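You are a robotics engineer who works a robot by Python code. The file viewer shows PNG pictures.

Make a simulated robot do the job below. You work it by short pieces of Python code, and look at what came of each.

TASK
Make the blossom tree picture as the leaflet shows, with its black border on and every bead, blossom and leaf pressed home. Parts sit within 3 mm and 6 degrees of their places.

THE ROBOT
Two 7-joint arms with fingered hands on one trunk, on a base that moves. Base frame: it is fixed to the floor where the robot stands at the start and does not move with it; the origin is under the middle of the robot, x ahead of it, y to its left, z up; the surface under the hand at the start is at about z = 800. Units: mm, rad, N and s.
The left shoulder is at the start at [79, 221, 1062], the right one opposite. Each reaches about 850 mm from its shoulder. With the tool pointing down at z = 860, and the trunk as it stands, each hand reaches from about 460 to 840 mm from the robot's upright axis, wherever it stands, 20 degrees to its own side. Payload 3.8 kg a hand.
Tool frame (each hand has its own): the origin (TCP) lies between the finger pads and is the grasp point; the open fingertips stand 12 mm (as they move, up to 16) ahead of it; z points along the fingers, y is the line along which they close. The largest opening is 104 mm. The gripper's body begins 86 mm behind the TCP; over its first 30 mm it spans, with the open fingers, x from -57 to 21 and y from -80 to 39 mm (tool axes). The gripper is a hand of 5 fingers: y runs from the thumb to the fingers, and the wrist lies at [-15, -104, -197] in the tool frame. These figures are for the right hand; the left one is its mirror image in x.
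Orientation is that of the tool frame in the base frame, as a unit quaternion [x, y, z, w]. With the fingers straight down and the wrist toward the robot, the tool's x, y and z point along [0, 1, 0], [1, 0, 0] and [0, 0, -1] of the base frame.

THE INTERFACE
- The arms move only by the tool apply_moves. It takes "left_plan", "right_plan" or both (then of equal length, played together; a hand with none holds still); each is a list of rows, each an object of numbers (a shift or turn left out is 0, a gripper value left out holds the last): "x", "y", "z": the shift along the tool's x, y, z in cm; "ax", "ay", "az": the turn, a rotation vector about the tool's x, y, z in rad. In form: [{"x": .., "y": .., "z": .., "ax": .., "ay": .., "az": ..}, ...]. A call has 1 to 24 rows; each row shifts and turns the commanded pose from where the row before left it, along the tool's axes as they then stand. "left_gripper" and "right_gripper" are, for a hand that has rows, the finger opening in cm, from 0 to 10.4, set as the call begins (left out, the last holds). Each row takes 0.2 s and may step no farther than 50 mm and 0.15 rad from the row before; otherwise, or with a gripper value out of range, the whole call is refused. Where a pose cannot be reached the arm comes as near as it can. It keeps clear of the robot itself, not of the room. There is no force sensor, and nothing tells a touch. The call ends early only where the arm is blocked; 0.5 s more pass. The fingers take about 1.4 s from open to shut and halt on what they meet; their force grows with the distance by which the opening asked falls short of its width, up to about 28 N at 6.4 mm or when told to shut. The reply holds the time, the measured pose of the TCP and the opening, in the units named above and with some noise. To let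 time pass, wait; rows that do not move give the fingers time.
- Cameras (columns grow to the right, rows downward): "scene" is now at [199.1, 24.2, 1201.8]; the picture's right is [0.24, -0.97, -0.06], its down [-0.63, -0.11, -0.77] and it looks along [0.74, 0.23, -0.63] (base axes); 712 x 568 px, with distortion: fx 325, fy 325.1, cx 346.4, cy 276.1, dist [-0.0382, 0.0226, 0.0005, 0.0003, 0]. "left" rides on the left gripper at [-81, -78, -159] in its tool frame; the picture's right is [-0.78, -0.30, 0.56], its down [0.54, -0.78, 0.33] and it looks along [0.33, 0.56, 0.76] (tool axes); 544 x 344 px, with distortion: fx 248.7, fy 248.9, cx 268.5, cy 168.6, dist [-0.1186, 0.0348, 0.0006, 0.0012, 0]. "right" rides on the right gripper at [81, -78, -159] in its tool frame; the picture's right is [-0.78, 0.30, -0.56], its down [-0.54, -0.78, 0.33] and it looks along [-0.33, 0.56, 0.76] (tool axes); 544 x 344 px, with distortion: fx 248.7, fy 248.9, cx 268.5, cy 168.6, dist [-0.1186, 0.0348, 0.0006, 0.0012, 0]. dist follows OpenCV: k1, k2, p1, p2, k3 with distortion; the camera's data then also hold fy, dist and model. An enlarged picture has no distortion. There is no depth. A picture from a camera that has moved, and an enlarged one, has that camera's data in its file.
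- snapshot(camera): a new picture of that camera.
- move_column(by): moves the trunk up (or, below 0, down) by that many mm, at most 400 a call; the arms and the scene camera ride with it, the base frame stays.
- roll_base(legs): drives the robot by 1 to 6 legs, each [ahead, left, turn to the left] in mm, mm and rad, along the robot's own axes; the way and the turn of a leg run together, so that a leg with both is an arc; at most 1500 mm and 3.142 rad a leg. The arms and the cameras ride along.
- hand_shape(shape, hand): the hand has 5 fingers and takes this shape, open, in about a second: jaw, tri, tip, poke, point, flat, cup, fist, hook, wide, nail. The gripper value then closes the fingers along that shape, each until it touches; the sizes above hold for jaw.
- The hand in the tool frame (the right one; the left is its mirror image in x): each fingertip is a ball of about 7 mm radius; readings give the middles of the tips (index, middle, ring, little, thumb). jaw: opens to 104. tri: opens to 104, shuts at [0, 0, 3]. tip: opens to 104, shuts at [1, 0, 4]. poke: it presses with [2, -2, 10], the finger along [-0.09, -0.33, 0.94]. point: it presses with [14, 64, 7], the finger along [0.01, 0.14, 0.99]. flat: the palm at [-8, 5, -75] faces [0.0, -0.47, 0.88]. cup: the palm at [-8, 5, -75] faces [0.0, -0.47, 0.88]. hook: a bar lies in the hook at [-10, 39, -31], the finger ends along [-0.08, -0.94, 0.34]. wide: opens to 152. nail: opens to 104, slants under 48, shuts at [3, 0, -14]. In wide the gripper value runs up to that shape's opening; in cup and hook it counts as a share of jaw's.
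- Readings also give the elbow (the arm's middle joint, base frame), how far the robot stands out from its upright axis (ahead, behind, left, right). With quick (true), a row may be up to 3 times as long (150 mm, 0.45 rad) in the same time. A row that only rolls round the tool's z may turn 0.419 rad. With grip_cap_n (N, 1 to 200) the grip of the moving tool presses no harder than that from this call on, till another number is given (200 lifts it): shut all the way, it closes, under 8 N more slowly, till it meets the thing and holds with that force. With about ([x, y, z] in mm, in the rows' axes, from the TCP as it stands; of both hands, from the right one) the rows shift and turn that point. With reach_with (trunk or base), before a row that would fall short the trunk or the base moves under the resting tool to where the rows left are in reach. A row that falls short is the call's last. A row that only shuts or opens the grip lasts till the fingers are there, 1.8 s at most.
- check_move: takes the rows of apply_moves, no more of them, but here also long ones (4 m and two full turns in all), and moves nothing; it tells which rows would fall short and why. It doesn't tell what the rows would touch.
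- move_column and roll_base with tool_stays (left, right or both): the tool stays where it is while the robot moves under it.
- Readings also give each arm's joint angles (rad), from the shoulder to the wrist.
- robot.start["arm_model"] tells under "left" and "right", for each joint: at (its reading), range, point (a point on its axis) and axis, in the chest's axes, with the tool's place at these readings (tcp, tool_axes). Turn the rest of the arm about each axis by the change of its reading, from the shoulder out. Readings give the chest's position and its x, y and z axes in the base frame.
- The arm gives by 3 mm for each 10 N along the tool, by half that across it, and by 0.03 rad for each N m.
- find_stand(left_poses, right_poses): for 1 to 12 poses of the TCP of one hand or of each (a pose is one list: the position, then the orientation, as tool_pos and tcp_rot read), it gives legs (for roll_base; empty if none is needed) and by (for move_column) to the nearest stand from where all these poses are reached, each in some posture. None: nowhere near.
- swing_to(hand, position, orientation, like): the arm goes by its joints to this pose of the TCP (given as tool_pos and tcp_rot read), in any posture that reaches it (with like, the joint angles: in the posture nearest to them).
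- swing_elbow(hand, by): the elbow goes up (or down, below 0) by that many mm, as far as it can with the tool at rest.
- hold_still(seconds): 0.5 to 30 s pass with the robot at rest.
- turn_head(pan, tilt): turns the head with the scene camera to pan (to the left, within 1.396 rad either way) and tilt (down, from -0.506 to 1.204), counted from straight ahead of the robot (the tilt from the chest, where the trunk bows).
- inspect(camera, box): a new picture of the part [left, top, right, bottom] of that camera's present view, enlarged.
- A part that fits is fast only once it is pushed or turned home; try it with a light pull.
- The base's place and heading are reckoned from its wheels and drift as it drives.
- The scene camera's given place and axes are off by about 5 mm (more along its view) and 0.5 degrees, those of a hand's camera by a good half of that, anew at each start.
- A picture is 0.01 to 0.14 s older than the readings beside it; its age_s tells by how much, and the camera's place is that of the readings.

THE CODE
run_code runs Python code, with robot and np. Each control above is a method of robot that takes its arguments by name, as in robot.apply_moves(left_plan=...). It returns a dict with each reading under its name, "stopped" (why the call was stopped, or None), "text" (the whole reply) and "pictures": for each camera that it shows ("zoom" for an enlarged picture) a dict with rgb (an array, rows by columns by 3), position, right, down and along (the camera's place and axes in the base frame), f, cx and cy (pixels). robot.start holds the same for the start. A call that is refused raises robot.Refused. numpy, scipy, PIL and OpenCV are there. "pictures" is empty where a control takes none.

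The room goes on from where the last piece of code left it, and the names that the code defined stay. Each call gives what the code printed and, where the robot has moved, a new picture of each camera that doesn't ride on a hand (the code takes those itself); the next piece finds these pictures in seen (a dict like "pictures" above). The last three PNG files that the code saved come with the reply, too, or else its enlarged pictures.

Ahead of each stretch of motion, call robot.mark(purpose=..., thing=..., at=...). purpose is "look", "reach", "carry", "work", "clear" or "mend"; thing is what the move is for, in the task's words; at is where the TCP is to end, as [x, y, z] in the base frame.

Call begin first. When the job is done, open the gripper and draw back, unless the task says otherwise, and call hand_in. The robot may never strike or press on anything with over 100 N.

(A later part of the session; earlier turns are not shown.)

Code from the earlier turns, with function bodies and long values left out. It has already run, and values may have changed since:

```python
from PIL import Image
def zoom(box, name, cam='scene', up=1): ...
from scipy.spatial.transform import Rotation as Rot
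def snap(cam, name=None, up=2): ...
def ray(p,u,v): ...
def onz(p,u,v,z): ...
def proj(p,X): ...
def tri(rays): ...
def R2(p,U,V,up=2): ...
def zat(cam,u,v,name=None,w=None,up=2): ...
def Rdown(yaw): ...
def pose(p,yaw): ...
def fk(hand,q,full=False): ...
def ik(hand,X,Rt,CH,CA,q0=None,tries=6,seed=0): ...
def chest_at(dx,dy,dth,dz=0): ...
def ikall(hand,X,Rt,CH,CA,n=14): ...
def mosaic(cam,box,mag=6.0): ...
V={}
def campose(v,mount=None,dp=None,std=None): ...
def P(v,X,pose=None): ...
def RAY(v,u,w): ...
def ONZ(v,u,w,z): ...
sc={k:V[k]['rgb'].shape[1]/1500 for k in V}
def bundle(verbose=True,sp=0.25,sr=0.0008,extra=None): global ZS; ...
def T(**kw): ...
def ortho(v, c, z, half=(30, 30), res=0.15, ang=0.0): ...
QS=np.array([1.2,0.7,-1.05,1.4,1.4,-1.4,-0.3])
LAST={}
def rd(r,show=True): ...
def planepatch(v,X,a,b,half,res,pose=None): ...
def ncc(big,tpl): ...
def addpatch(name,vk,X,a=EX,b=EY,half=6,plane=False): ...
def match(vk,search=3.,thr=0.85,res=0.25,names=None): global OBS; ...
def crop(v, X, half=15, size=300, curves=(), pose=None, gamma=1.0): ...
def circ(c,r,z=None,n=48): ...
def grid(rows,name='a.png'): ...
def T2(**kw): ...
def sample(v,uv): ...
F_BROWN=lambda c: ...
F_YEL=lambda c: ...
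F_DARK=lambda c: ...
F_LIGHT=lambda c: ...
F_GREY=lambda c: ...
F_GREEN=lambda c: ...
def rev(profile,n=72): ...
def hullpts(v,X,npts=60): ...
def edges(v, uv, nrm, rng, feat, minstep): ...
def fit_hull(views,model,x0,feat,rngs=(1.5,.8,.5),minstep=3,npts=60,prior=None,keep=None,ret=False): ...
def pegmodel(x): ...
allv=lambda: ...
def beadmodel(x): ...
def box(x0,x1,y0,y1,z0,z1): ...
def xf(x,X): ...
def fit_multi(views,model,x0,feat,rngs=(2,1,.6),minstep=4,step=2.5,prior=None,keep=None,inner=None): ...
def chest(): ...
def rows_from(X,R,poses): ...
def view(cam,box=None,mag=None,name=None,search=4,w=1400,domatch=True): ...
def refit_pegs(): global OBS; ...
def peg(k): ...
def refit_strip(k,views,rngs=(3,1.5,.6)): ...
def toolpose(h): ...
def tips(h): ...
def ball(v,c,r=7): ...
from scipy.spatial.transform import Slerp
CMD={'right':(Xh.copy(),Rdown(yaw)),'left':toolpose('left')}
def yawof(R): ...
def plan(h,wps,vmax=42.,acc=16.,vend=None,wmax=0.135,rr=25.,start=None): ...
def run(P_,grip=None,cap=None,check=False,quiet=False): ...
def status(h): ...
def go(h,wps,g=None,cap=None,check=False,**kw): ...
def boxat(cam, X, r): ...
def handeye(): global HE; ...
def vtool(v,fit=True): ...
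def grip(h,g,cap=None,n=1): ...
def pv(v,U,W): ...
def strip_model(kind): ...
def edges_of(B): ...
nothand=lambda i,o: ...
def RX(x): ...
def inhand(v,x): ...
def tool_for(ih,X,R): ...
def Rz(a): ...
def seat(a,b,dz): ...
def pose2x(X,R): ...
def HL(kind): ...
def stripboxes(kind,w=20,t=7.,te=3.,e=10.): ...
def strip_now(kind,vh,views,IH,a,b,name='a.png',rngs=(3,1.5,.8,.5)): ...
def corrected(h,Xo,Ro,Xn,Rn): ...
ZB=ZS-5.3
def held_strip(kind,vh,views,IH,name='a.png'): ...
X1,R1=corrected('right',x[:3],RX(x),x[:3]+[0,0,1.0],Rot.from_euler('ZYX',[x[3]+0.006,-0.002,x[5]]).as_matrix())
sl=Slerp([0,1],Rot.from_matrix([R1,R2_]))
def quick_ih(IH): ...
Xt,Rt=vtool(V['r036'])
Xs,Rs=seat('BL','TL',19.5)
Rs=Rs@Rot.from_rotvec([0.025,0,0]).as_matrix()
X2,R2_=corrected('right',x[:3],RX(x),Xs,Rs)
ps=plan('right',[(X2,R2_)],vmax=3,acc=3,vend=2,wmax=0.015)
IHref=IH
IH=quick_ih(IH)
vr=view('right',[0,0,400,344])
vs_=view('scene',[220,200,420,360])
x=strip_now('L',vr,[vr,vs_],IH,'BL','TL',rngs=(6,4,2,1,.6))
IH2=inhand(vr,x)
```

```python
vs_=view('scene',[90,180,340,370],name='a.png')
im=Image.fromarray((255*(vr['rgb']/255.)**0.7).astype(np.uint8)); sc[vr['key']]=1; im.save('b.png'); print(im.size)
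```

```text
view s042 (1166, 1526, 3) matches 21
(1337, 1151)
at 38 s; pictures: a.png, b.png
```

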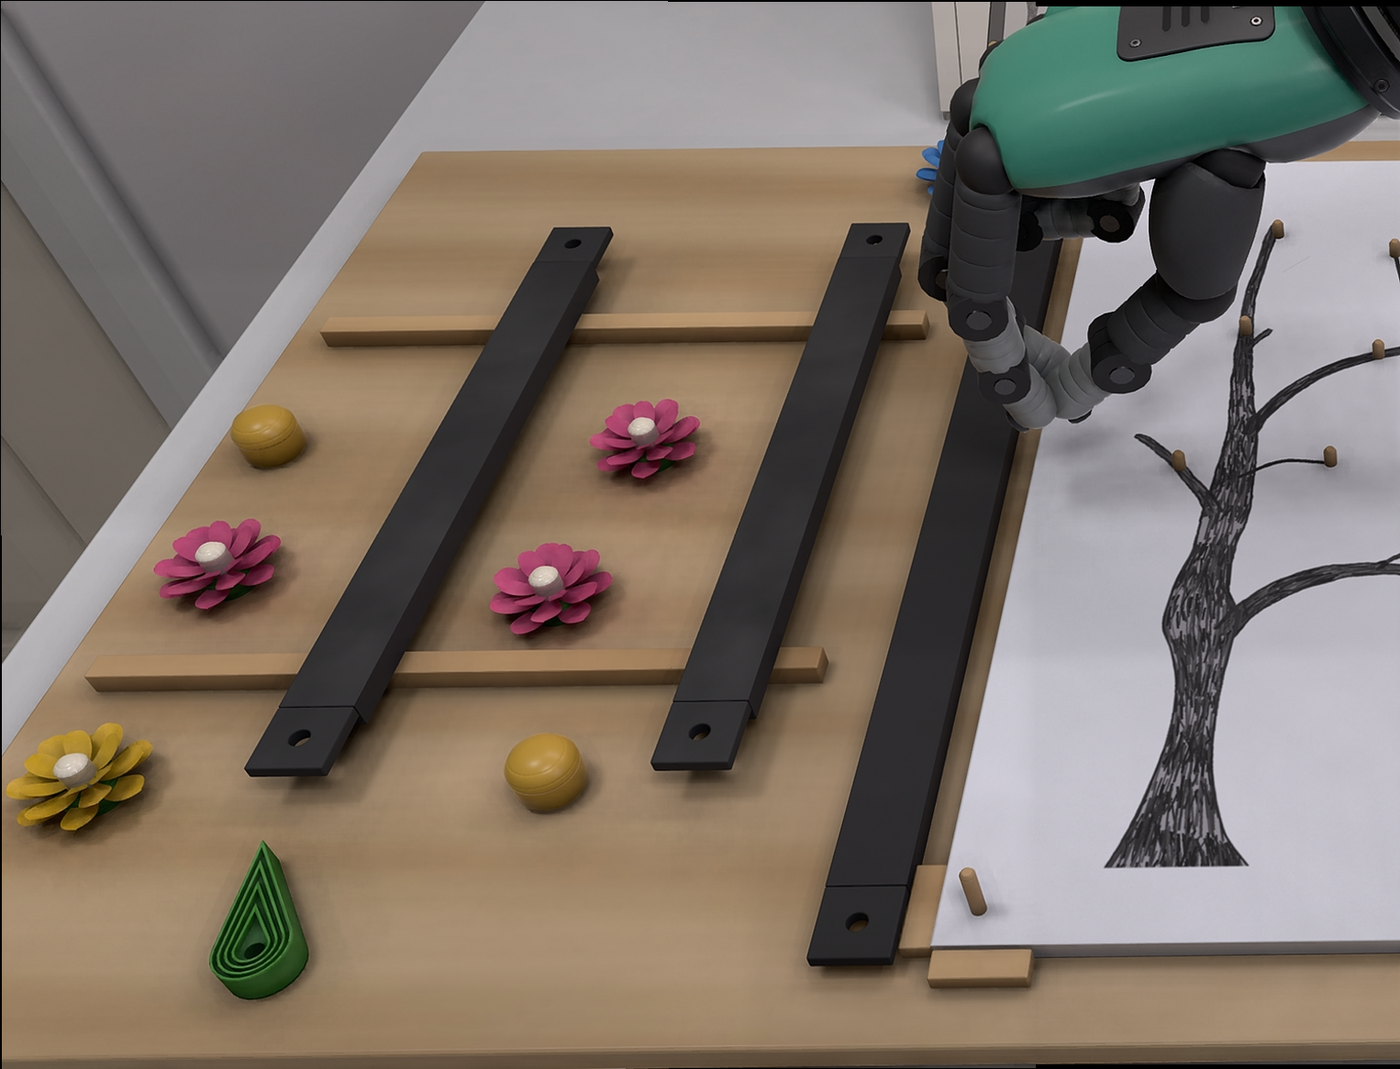

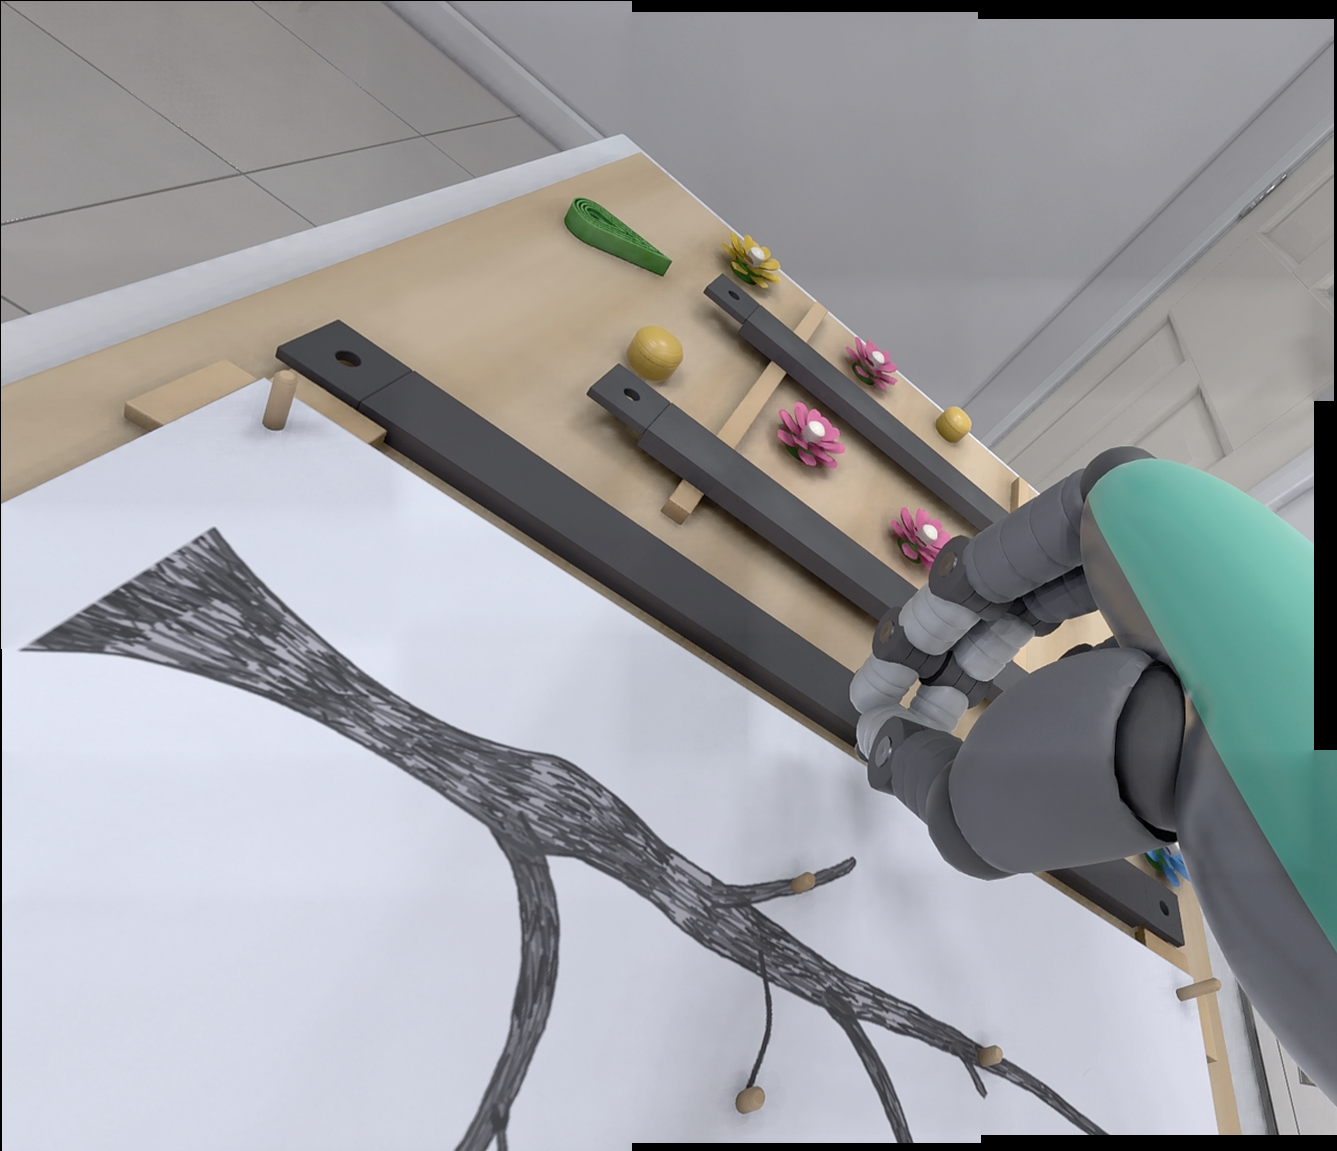

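```python
bundle(False)
zt=ZB+7.1
hn=ONZ(vs_,*pv(vs_,857,922),zt); hf=ONZ(vr,1164,907,zt); print(hn,hf,np.linalg.norm(hf-hn))
d=hf-hn
x,e,n=fit_multi([vr,vs_],strip_model('L'),[*((hn+hf)/2),np.arctan2(d[1],d[0]),0,np.pi],F_DARK,rngs=(3,1.5,.6),inner=nothand,prior=lambda x:np.array([x[4]*500,(x[5]-np.pi)*100])); print(x.round(4).tolist(),e,n)
XU=x.copy()
E=edges_of(strip_model('L')(x)); Hs=xf(x,np.array([[-HL('L'),0,0],[-60,0,0],[HL('L'),0,0]]))
grid([[crop(v,X,25,420,E,gamma=.6)[0] for X in Hs] for v in (vr,vs_)],'a.png')
CH,CA=chest()
def Rx(a): return Rot.from_rotvec([a,0,0]).as_matrix()
for h,X,R in [('left',[468,330,830],Rdown(-1.2)),('left',[468,330,830],Rdown(-0.8)),('right',[600,250,1030],Rz(.075)@Rx(np.pi/2)@Rdown(np.pi/2)),('left',[560,250,1030],Rz(.075)@Rx(-np.pi/2)@Rdown(-np.pi/2)),
              ('right',[640,250,1030],Rz(.075)@Rx(np.pi/2)@Rdown(np.pi/2)),('left',[600,250,1030],Rz(.075)@Rx(-np.pi/2)@Rdown(-np.pi/2))]:
    mg,q=ik(h,X,R,CH,CA,q0=QS,tries=1); Pj=fk(h,q,True)[2]; print(h,X,round(mg,2),q,'elbow',CH+CA@Pj[3],'wrist',CH+CA@Pj[5])
```

```text
[471.45 329.8  819.34] [783.29 354.12 819.34] 312.78798660085255
[627.4023, 341.7563, 819.0383, 0.0762, 0.0003, 3.1675] 0.06129227175392189 [149, 56, 41, 175, 51, 2]
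left [468, 330, 830] 0.3 [ 1.07  1.19 -0.87  2.21  1.59 -1.11 -0.4 ] elbow [206.06 656.64 986.18] wrist [ 444.16  432.79 1027.23]
left [468, 330, 830] 0.16 [ 1.07  1.26 -0.91  2.36  1.28 -1.04  0.17] elbow [191.92 663.96 998.08] wrist [ 406.03  415.38 1027.25]
right [600, 250, 1030] 0.33 [ 0.8  -0.07 -0.14  1.4   2.16 -1.22 -1.34] elbow [323.   -16.78 829.57] wrist [629.81  54.46 925.49]
left [560, 250, 1030] 0.43 [ 0.65  0.03  0.06  1.63  2.18 -1.34 -1.16] elbow [256.69 406.84 804.26] wrist [560.19 447.79 925.5 ]
right [640, 250, 1030] 0.3 [ 0.95 -0.1  -0.09  1.16  2.16 -1.3  -1.4 ] elbow [353.57  -7.91 858.29] wrist [669.8   54.46 925.49]
left [600, 250, 1030] 0.41 [ 0.78  0.01  0.07  1.44  2.17 -1.38 -1.21] elbow [289.5  404.54 825.03] wrist [600.18 447.78 925.5 ]
at 38 s; pictures: a.png
```

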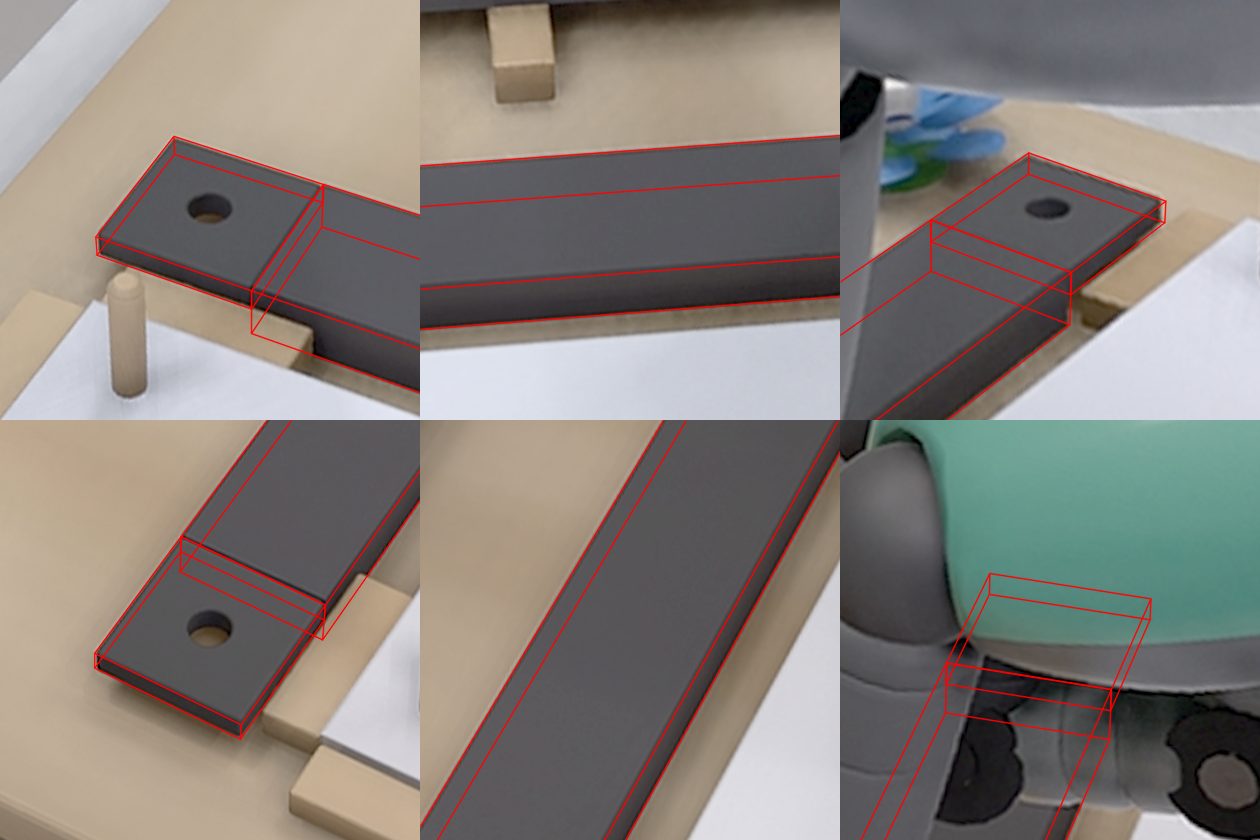

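```python
ax=Rz(XU[3])[:,0]; Cc=XU[:3].copy()
Xp=Cc-ax*(HL('L')+5.2); print(Xp)
robot.mark(purpose='mend',thing='fallen long black border strip',at=(Xp+[0,0,10]).tolist())
r=rd(robot.hand_shape(shape='poke',hand='left'),False); print(r['left_fingertips'],r['left_width'])
CMD['left']=toolpose('left')
Rl=Rdown(-1.25); tipL=np.array(r['left_fingertips'][0])
Xl=Xp+[0,0,7+14]-Rl@tipL
Rr=Rz(XU[3])@Rot.from_rotvec([0,-0.1,0]).as_matrix()@Rdown(np.pi/2)
Xr=Cc+ax*36+[0,0,60]
pl_=plan('left',[(Xl+[-8,30,45],Rl),(Xl,Rl)],vend=5,rr=40)
pr_=plan('right',[(CMD['right'][0]+[5,5,20],None),(Xr,Rr)],vmax=10,acc=4,wmax=0.06)
r=run({'left':pl_,'right':pr_},{'right':32},cap=200,check=True)
vl=view('left',[140,0,544,344],name='a.png'); vs_=view('scene',[200,190,400,380],name='b.png'); bundle(3)
```

```text
[466.14 329.44 819.04]
[[-1.9, 7.0, 5.3], [8.9, -2.4, -43.3], [24.8, -6.7, -49.9], [37.8, -9.6, -54.9], [-11.3, 0.9, -37.6]] 0.1
t=43.8 left at [466.  339.2 846. ] yaw -1.247 err [0.27 2.52 0.66] [-1.97 -0.32  2.6 ] w 0.1 tips [[-2.6, 1.1, 3.3], [8.3, -4.0, -47.5], [-5.9, -3.6, -41.3]] q [-0.47  2.05  0.56  2.2   2.19 -0.64 -0.71]
t=43.8 right at [664.  344.6 879.6] yaw 1.645 err [0.7  0.1  0.56] [ 2.3  -0.03 -2.02] w 32.3 tips [[8.6, 23.3, 4.4], [-9.4, 23.9, 4.5], [-0.2, -24.0, 3.0]] q [ 1.78 -0.05 -1.42  0.75  1.85 -1.14 -0.89]
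view l043 (1144, 1346, 3) matches 3
view s044 (1152, 1210, 3) matches 24
scene [ 2.71 -0.86  7.79  1.16  6.49 -1.94] +- [0.47 0.59 0.47 0.29 0.31 0.28]
left [ 2.55 -0.78  3.04  0.78 -0.97  1.94] +- [0.98 0.99 0.85 0.45 0.39 0.49]
right [ 2.72  0.74 -5.99 -1.12 -3.62 -2.18] +- [0.44 0.4  0.4  0.22 0.19 0.2 ]
ZS 817.61 +- 0.24 cross [700.58 206.31 817.61] [0.38 0.29 0.24] {0: array([ 0.28,  1.89, -0.04])}
   s042 (0.05, 21) [ 0.    0.09  0.01  0.01 -0.    0.01]
   s044 (0.07, 24) [ 0.04  0.23 -0.06  0.08  0.02  0.01]
   s1 (0.12, 91) [ 0.14 -0.17  0.2  -0.04  0.09 -0.03]
at 44 s; pictures: scene, a.png, b.png
```

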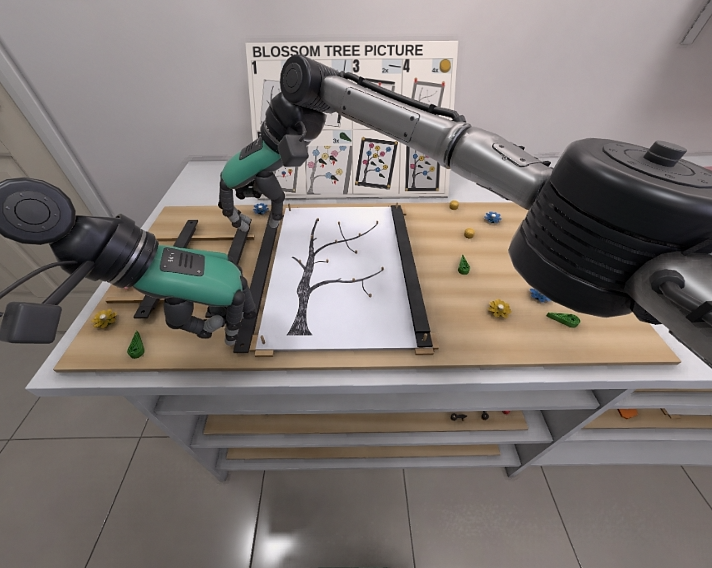

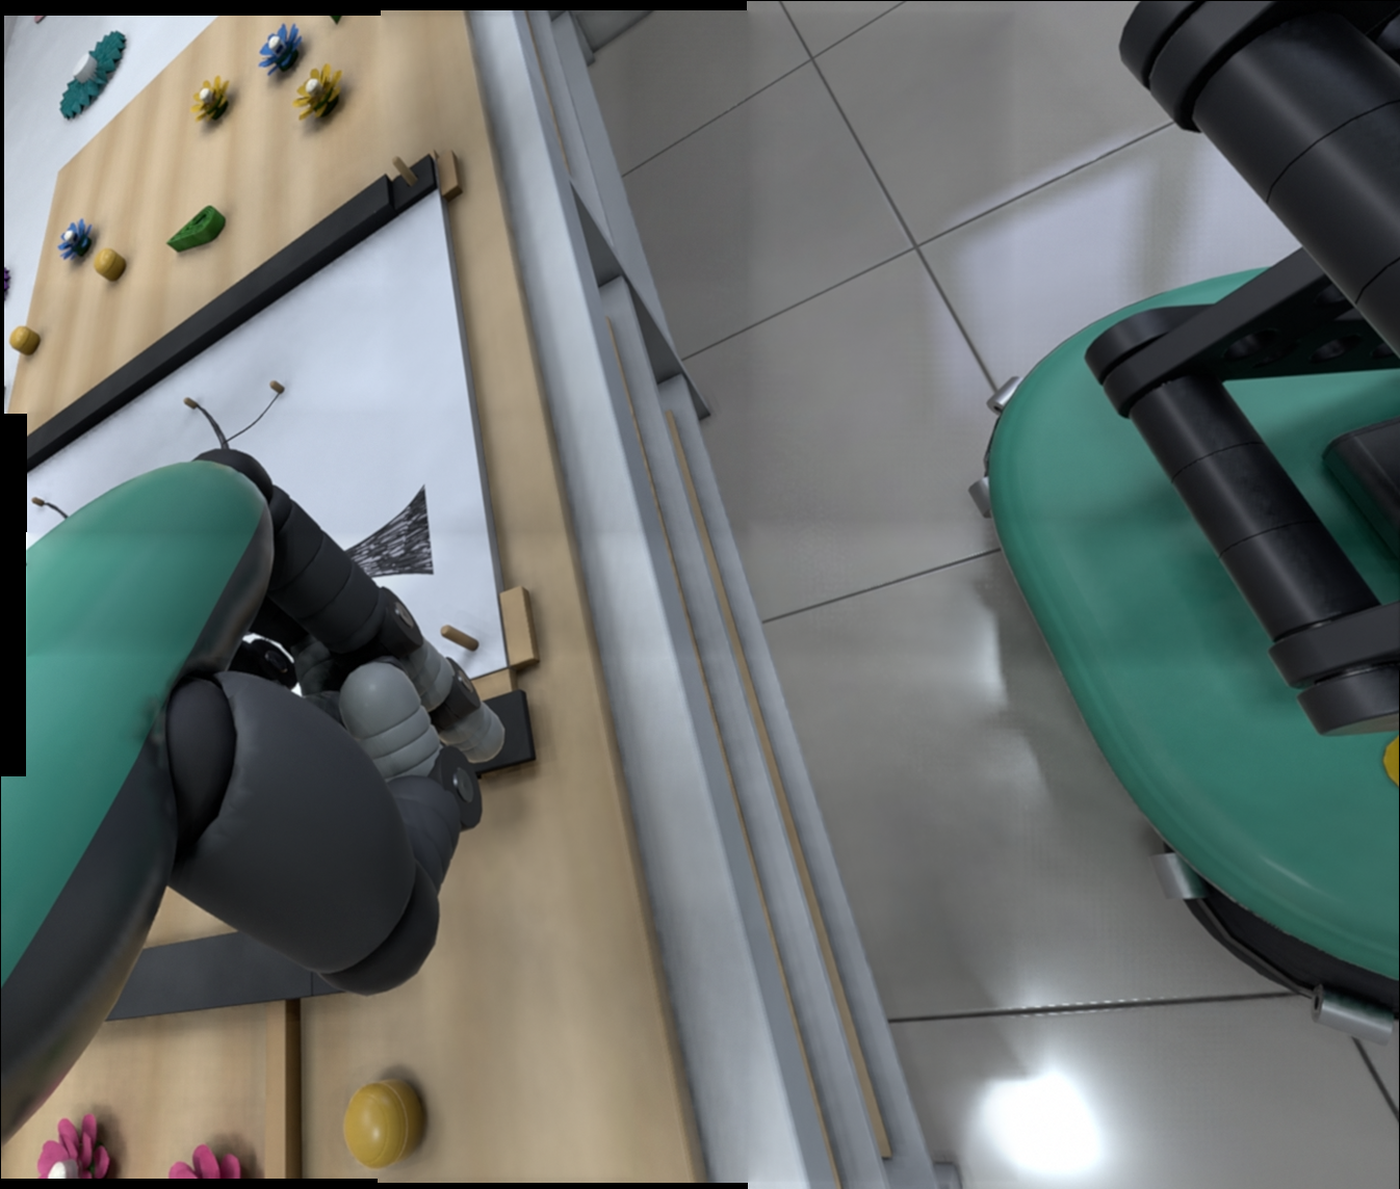

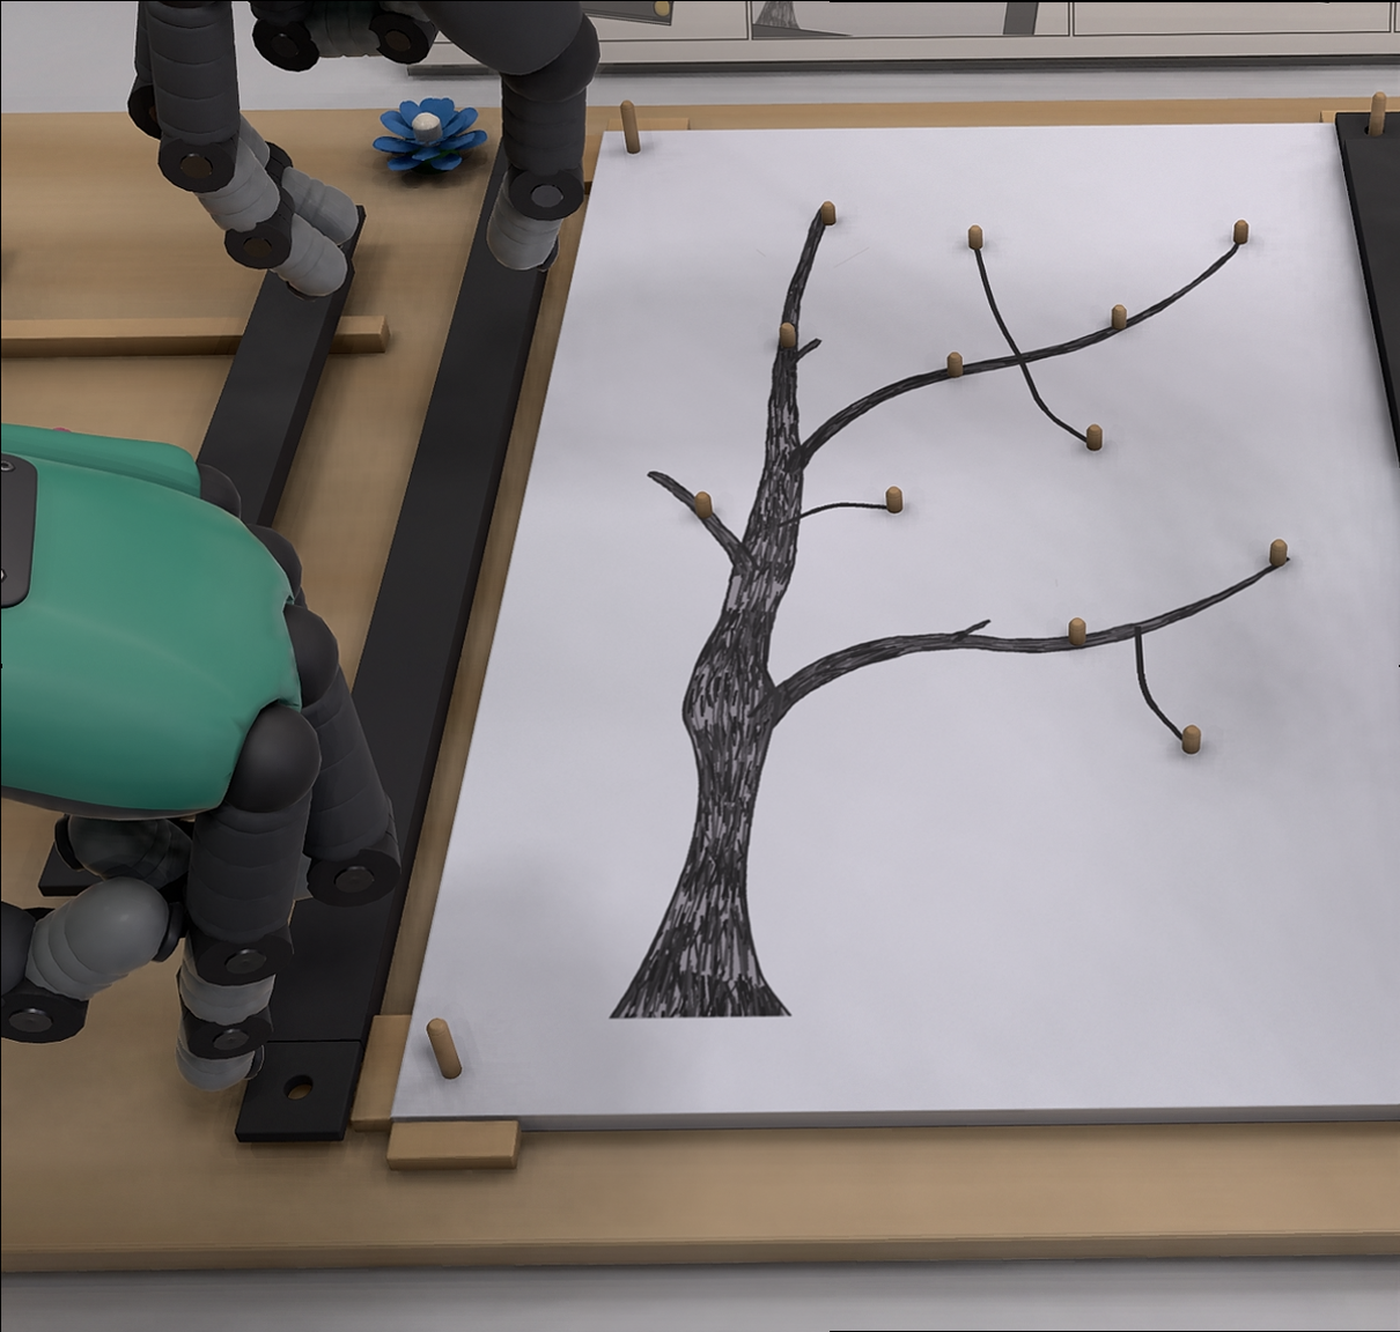

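```python
vr=view('right',[0,0,400,344],name='b.png'); bundle(False)
Xt,Rt=vtool(vl); print('L actual-cmd',Xt-CMD['left'][0],Rot.from_matrix(Rt@CMD['left'][1].T).as_rotvec()*1e3)
tp=Xt+Rt@np.array(LAST['left_fingertips'][0]); print(tp,tp-Xp)
grid([[crop(v,tp-[0,0,8],25,480,[(ball(v,tp),(0,255,0)),circ(Xp,1)],gamma=.7)[0] for v in (vl,vs_,vr)]],'a.png')
```

```text
view r045 (1151, 1337, 3) matches 19
L actual-cmd [0.28 0.71 2.12] [-3.54 -0.72  1.09]
[463.89 335.51 844.17] [-2.24  6.08 25.13]
at 44 s; pictures: b.png, a.png
```

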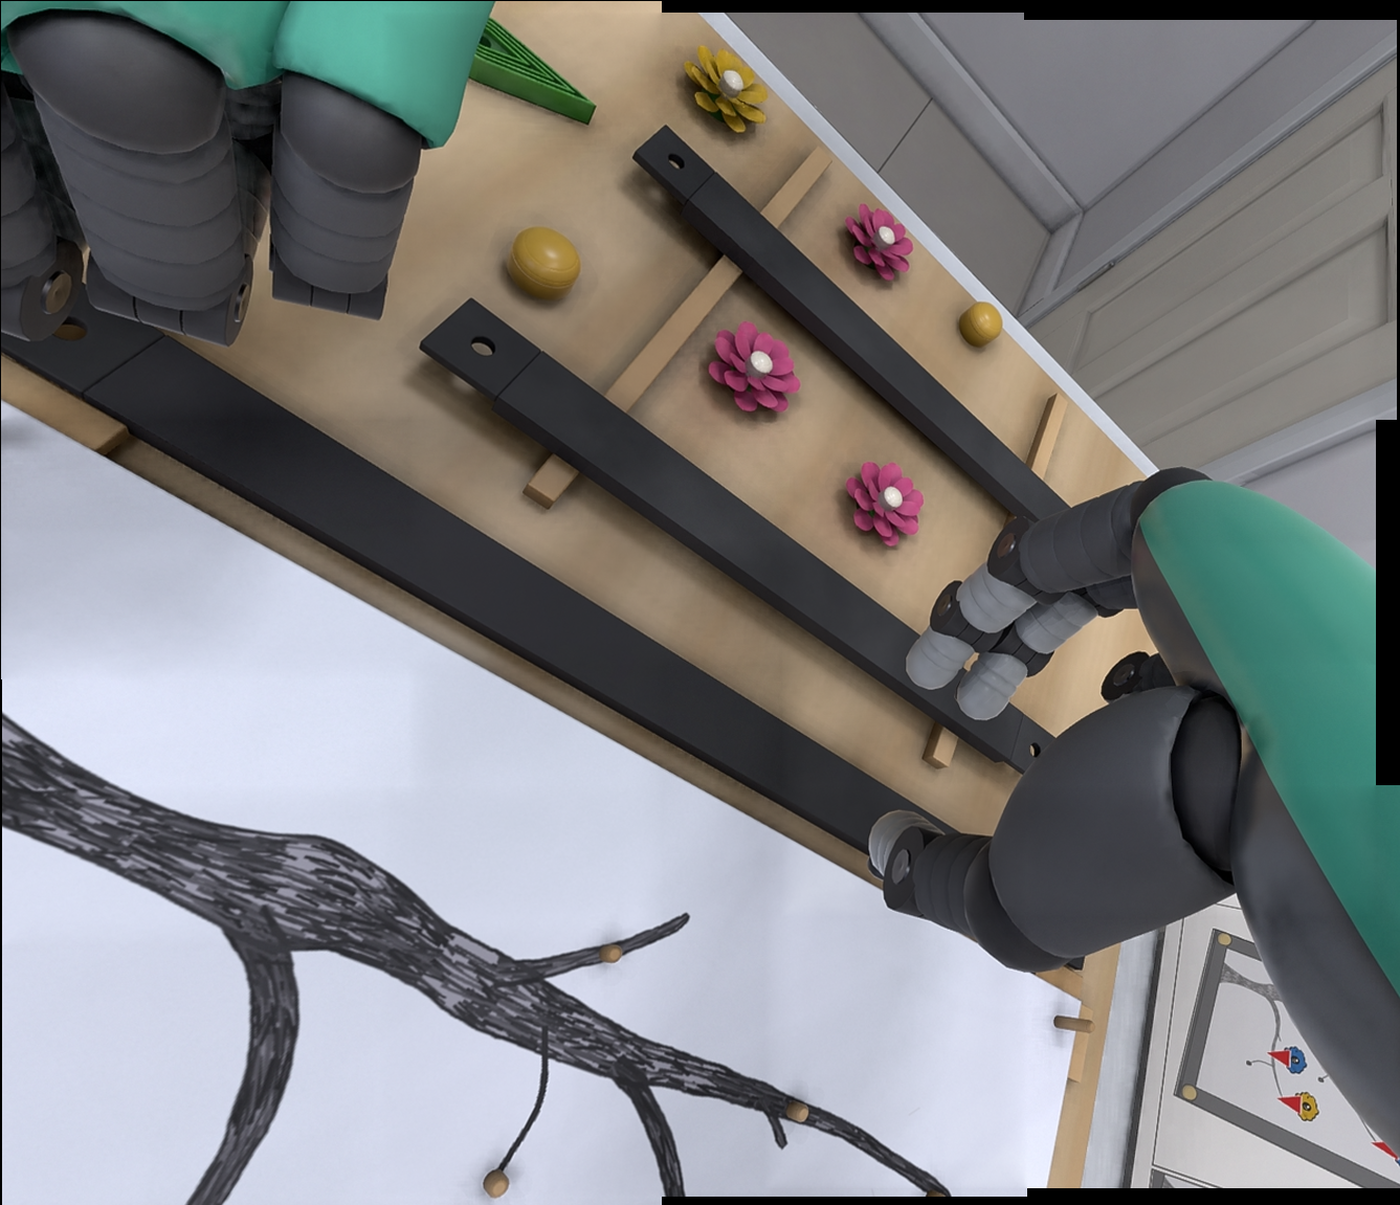

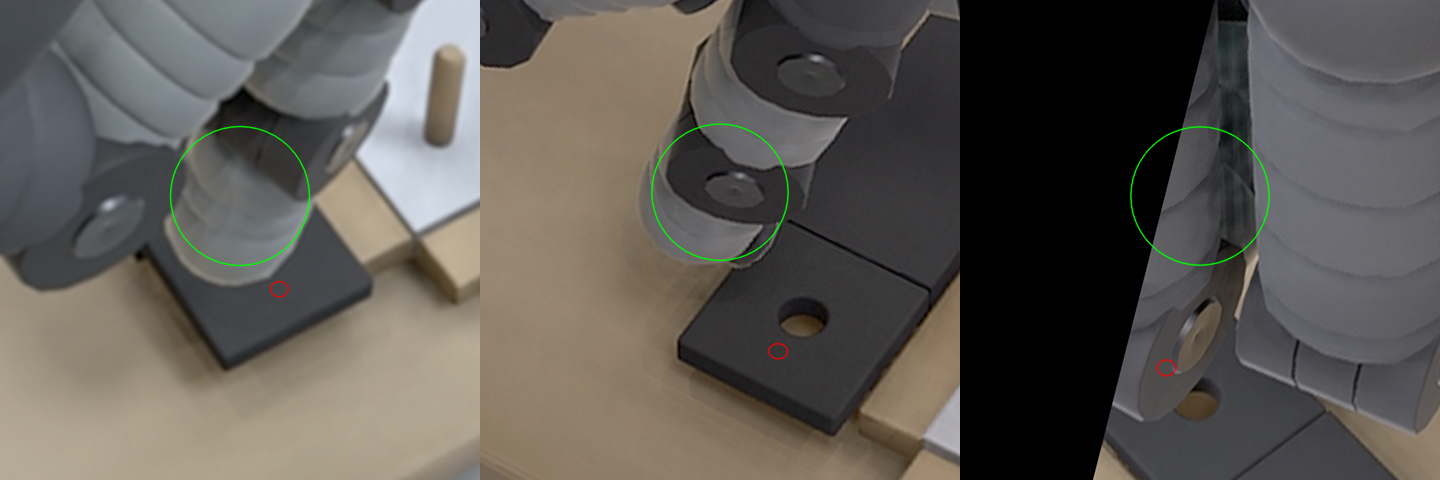

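```python
X,R=CMD['left']; X1=X+[2.7,-5.9,-16.5]
ps=plan('left',[(X+[2.7,-5.9,-10],None),(X1,None)],vmax=7,acc=4,vend=2,rr=4)+[(X1-[0,0,0.8*i],R) for i in range(1,7)]
r=run({'left':ps})
vr=view('right',[0,0,400,344],name='b.png'); vs_=view('scene',[200,190,400,380],name='c.png'); vl=view('left',[180,100,360,280])
```

```text
t=46.5 left at [468.1 330.3 826.5] yaw -1.249 err [-0.33 -0.48  2.46] [-1.97 -0.32  0.62] w 0.1 tips [[-1.9, -1.1, 3.1], [8.3, -4.0, -47.5], [-5.9, -3.6, -41.3]] q [-0.54  2.1   0.56  2.18  2.18 -0.57 -0.72]
view r046 (1151, 1337, 3) matches 18
view s047 (1152, 1210, 3) matches 24
view l048 (560, 564, 3) matches 2
at 46 s; pictures: scene, b.png, c.png
```

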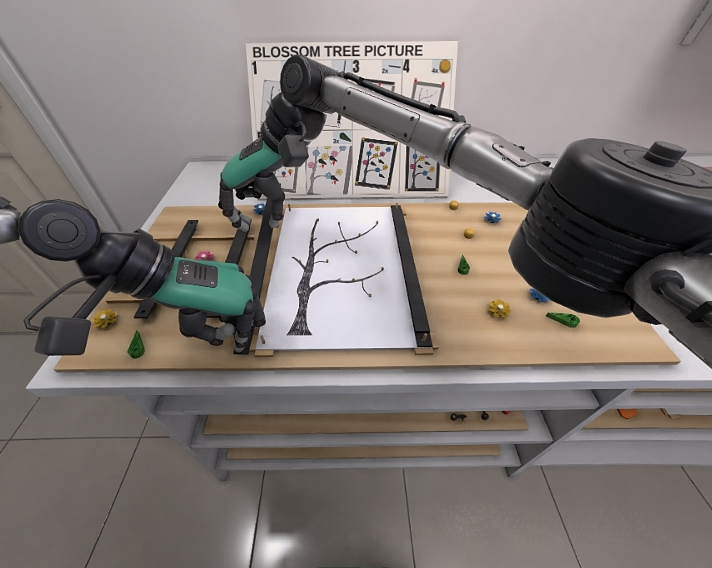

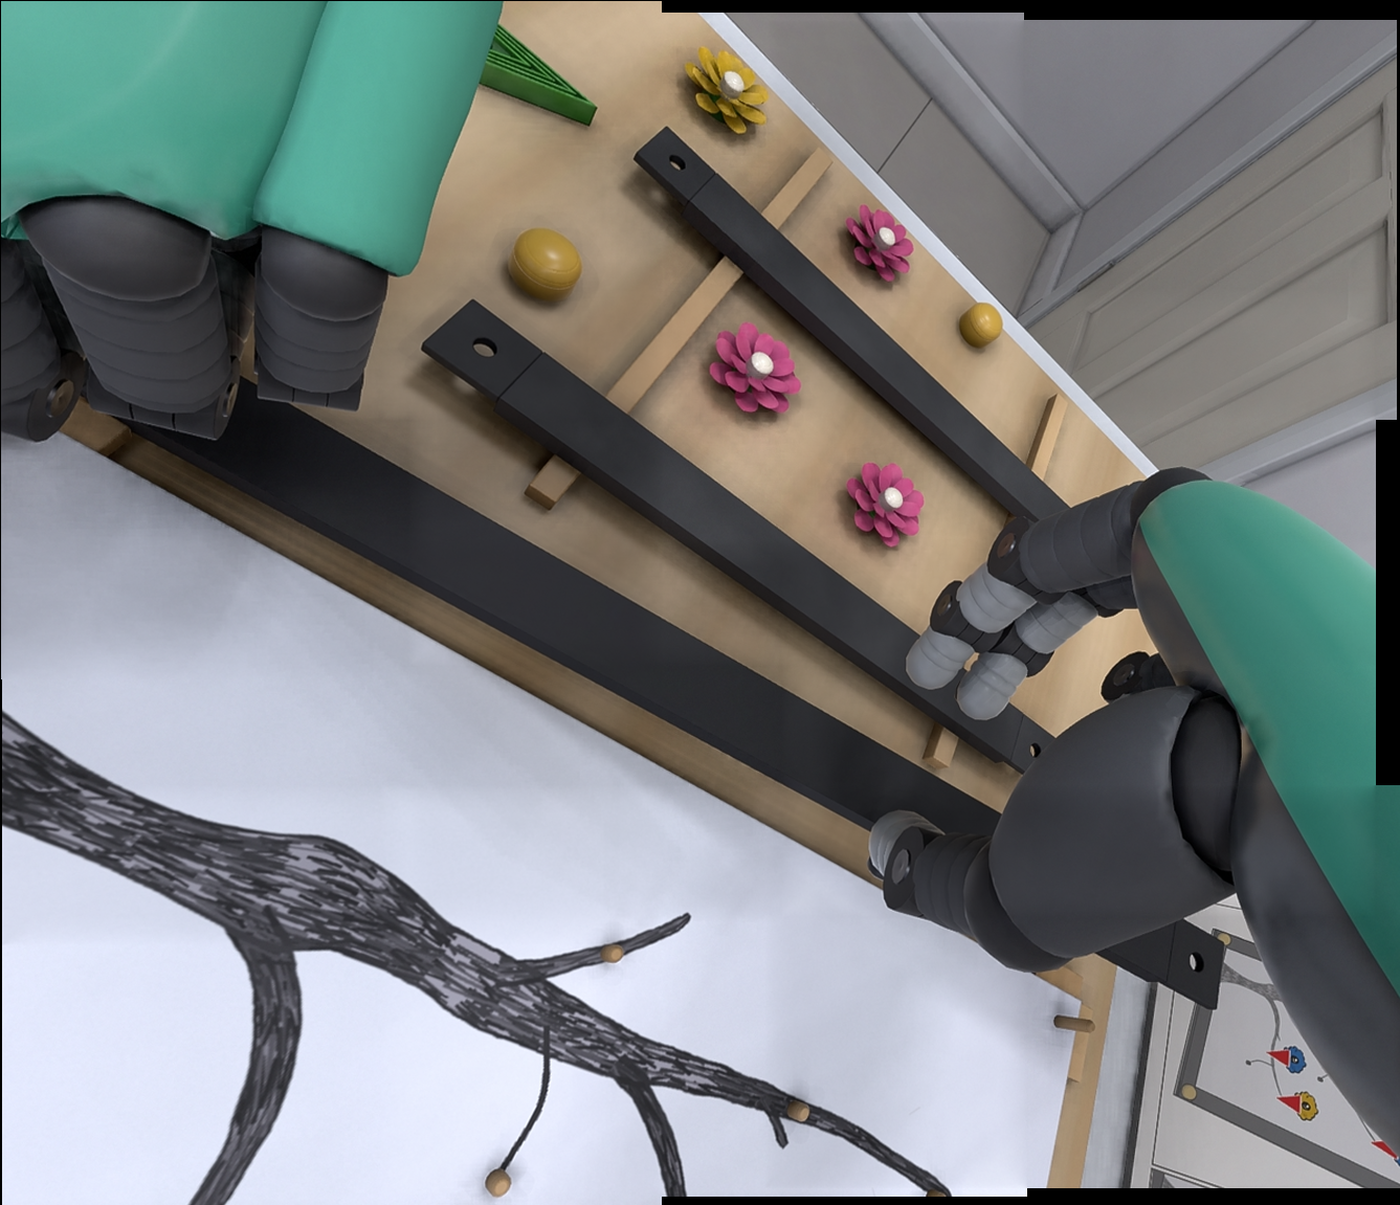

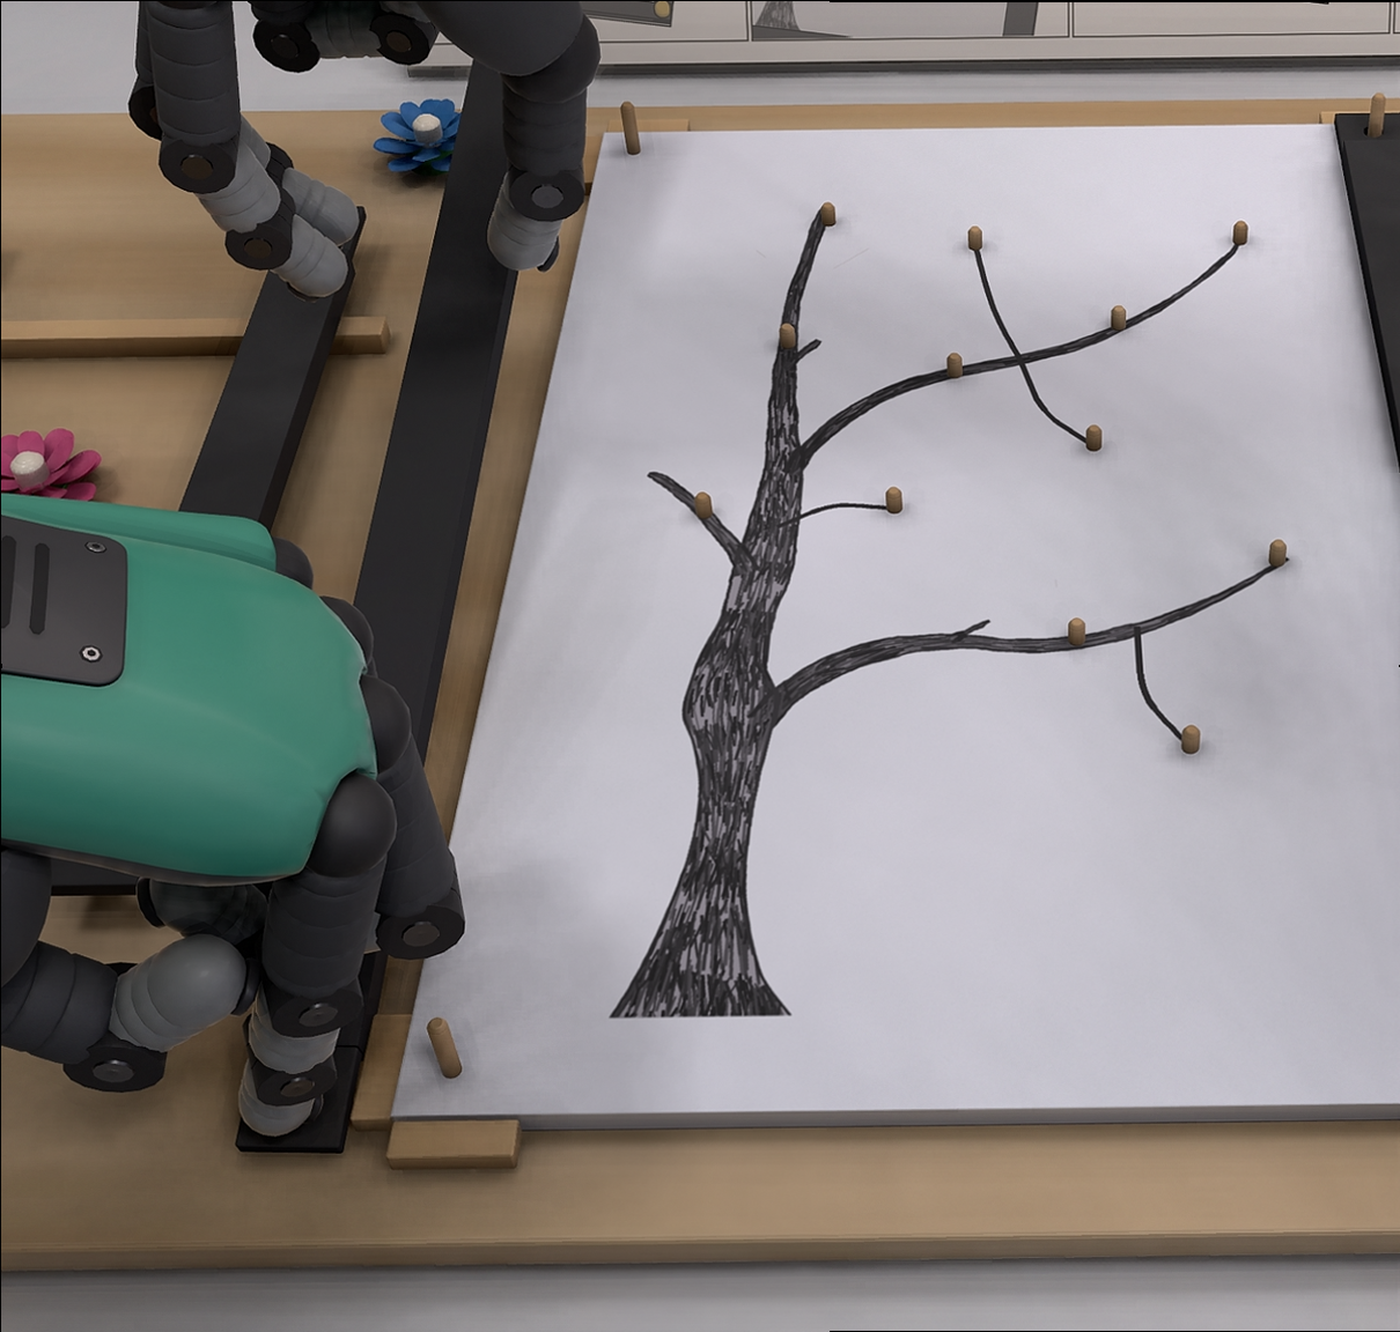

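```python
bundle(False)
hn=np.array([471.0,329.8,818.3]); o,d=RAY(vr,*pv(vr,1196,962)); b=(o-hn)@d; t=-b+np.sqrt(b*b-((o-hn)@(o-hn)-313**2)); hf=o+t*d; print(hf); d=hf-hn
x,e,n=fit_multi([vr,vs_,vl],strip_model('L'),[*((hn+hf)/2),np.arctan2(d[1],d[0]),-np.arcsin(d[2]/313),np.pi],F_DARK,rngs=(3,1.5,.6),inner=nothand,prior=lambda x:np.array([(x[5]-np.pi)*30])); print(x.round(4).tolist(),e,n)
E=edges_of(strip_model('L')(x)); Hs=xf(x,np.array([[-HL('L'),0,0],[20,0,0],[HL('L'),0,0]]))
grid([[crop(v,X,25,420,E,gamma=.6)[0] for X in Hs] for v in (vr,vs_)],'a.png')
Xt,Rt=vtool(vr); print('R actual-cmd',Xt-CMD['right'][0],Rot.from_matrix(Rt@CMD['right'][1].T).as_rotvec()*1e3)
```

```text
[777.89 344.56 878.03]
[623.6895, 337.2632, 848.0105, 0.0453, -0.1973, 3.141] 0.08085563671230965 [166, 1, 51, 125, 19, 0, 1, 32]
R actual-cmd [0.39 0.34 0.17] [ 0.47  1.27 -1.32]
at 46 s; pictures: a.png
```

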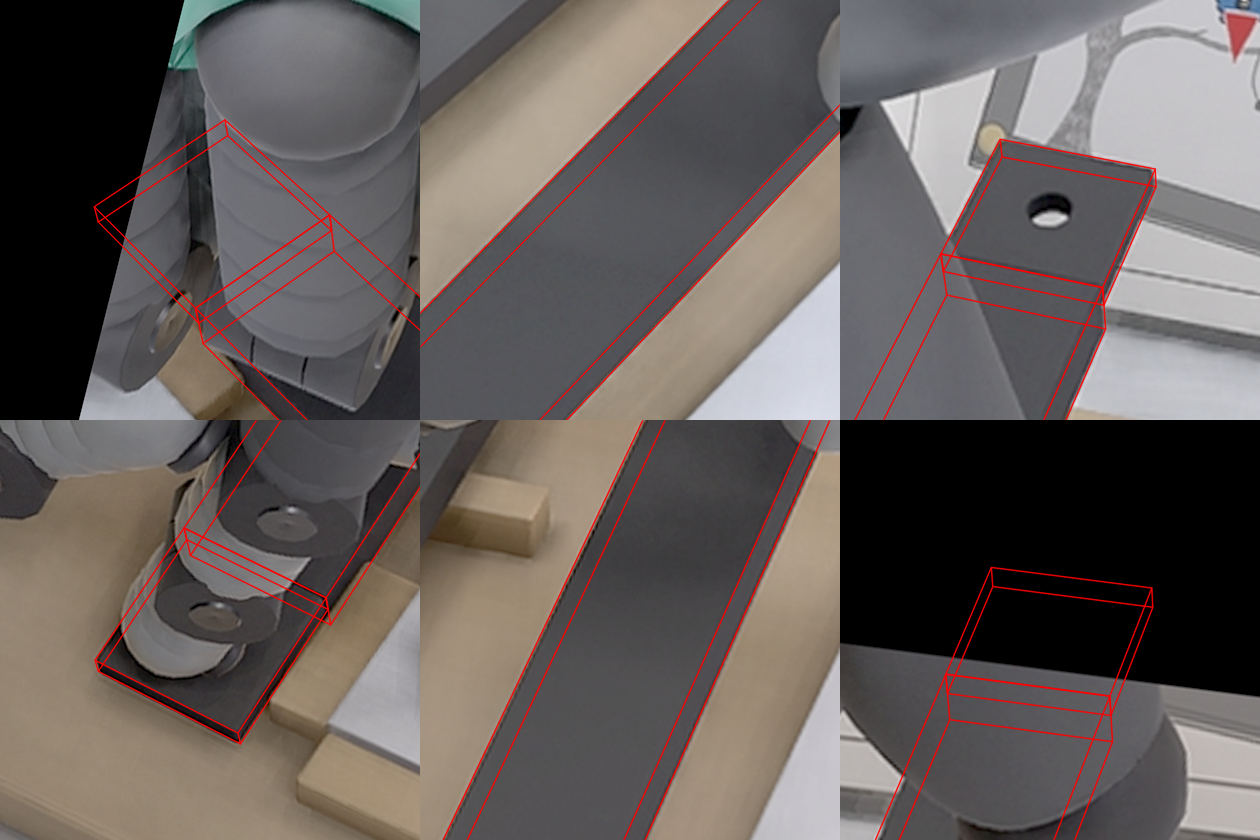

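```python
Ru=Rot.from_euler('ZYX',[x[3],x[4],0]).as_matrix()
Rg=Ru@Rdown(np.pi/2); Xg=x[:3]+Ru@[36,2.0,-0.6]-[0.39,0.34,0]
robot.mark(purpose='mend',thing='fallen long black border strip',at=Xg.tolist())
r=go('right',[(Xg+Ru@[0,0,13],Rg),(Xg,Rg)],vmax=9,acc=5,vend=3,wmax=0.05,rr=5,check=True)
v1=view('right',[150,100,400,344]); bundle(False); print('before closing',inhand(v1,x))
```

```text
t=47.9 right at [659.9 340.6 853.8] yaw 1.615 err [ 1.31  0.07 -0.68] [ 1.66 -0.96 -0.97] w 32.2 tips [[8.6, 23.3, 4.4], [-9.4, 23.9, 4.5], [-0.2, -24.0, 3.0]] q [ 1.77  0.07 -1.52  1.    1.78 -0.96 -0.77]
view r049 (785, 833, 3) matches 6
before closing (array([36.9 , -1.85, -0.84]), array([[-1.,  0., -0.],
       [-0., -1., -0.],
       [-0., -0.,  1.]]))
at 48 s; pictures: scene, 602_zoom.png, 603_zoom.png, 604_zoom.png
```

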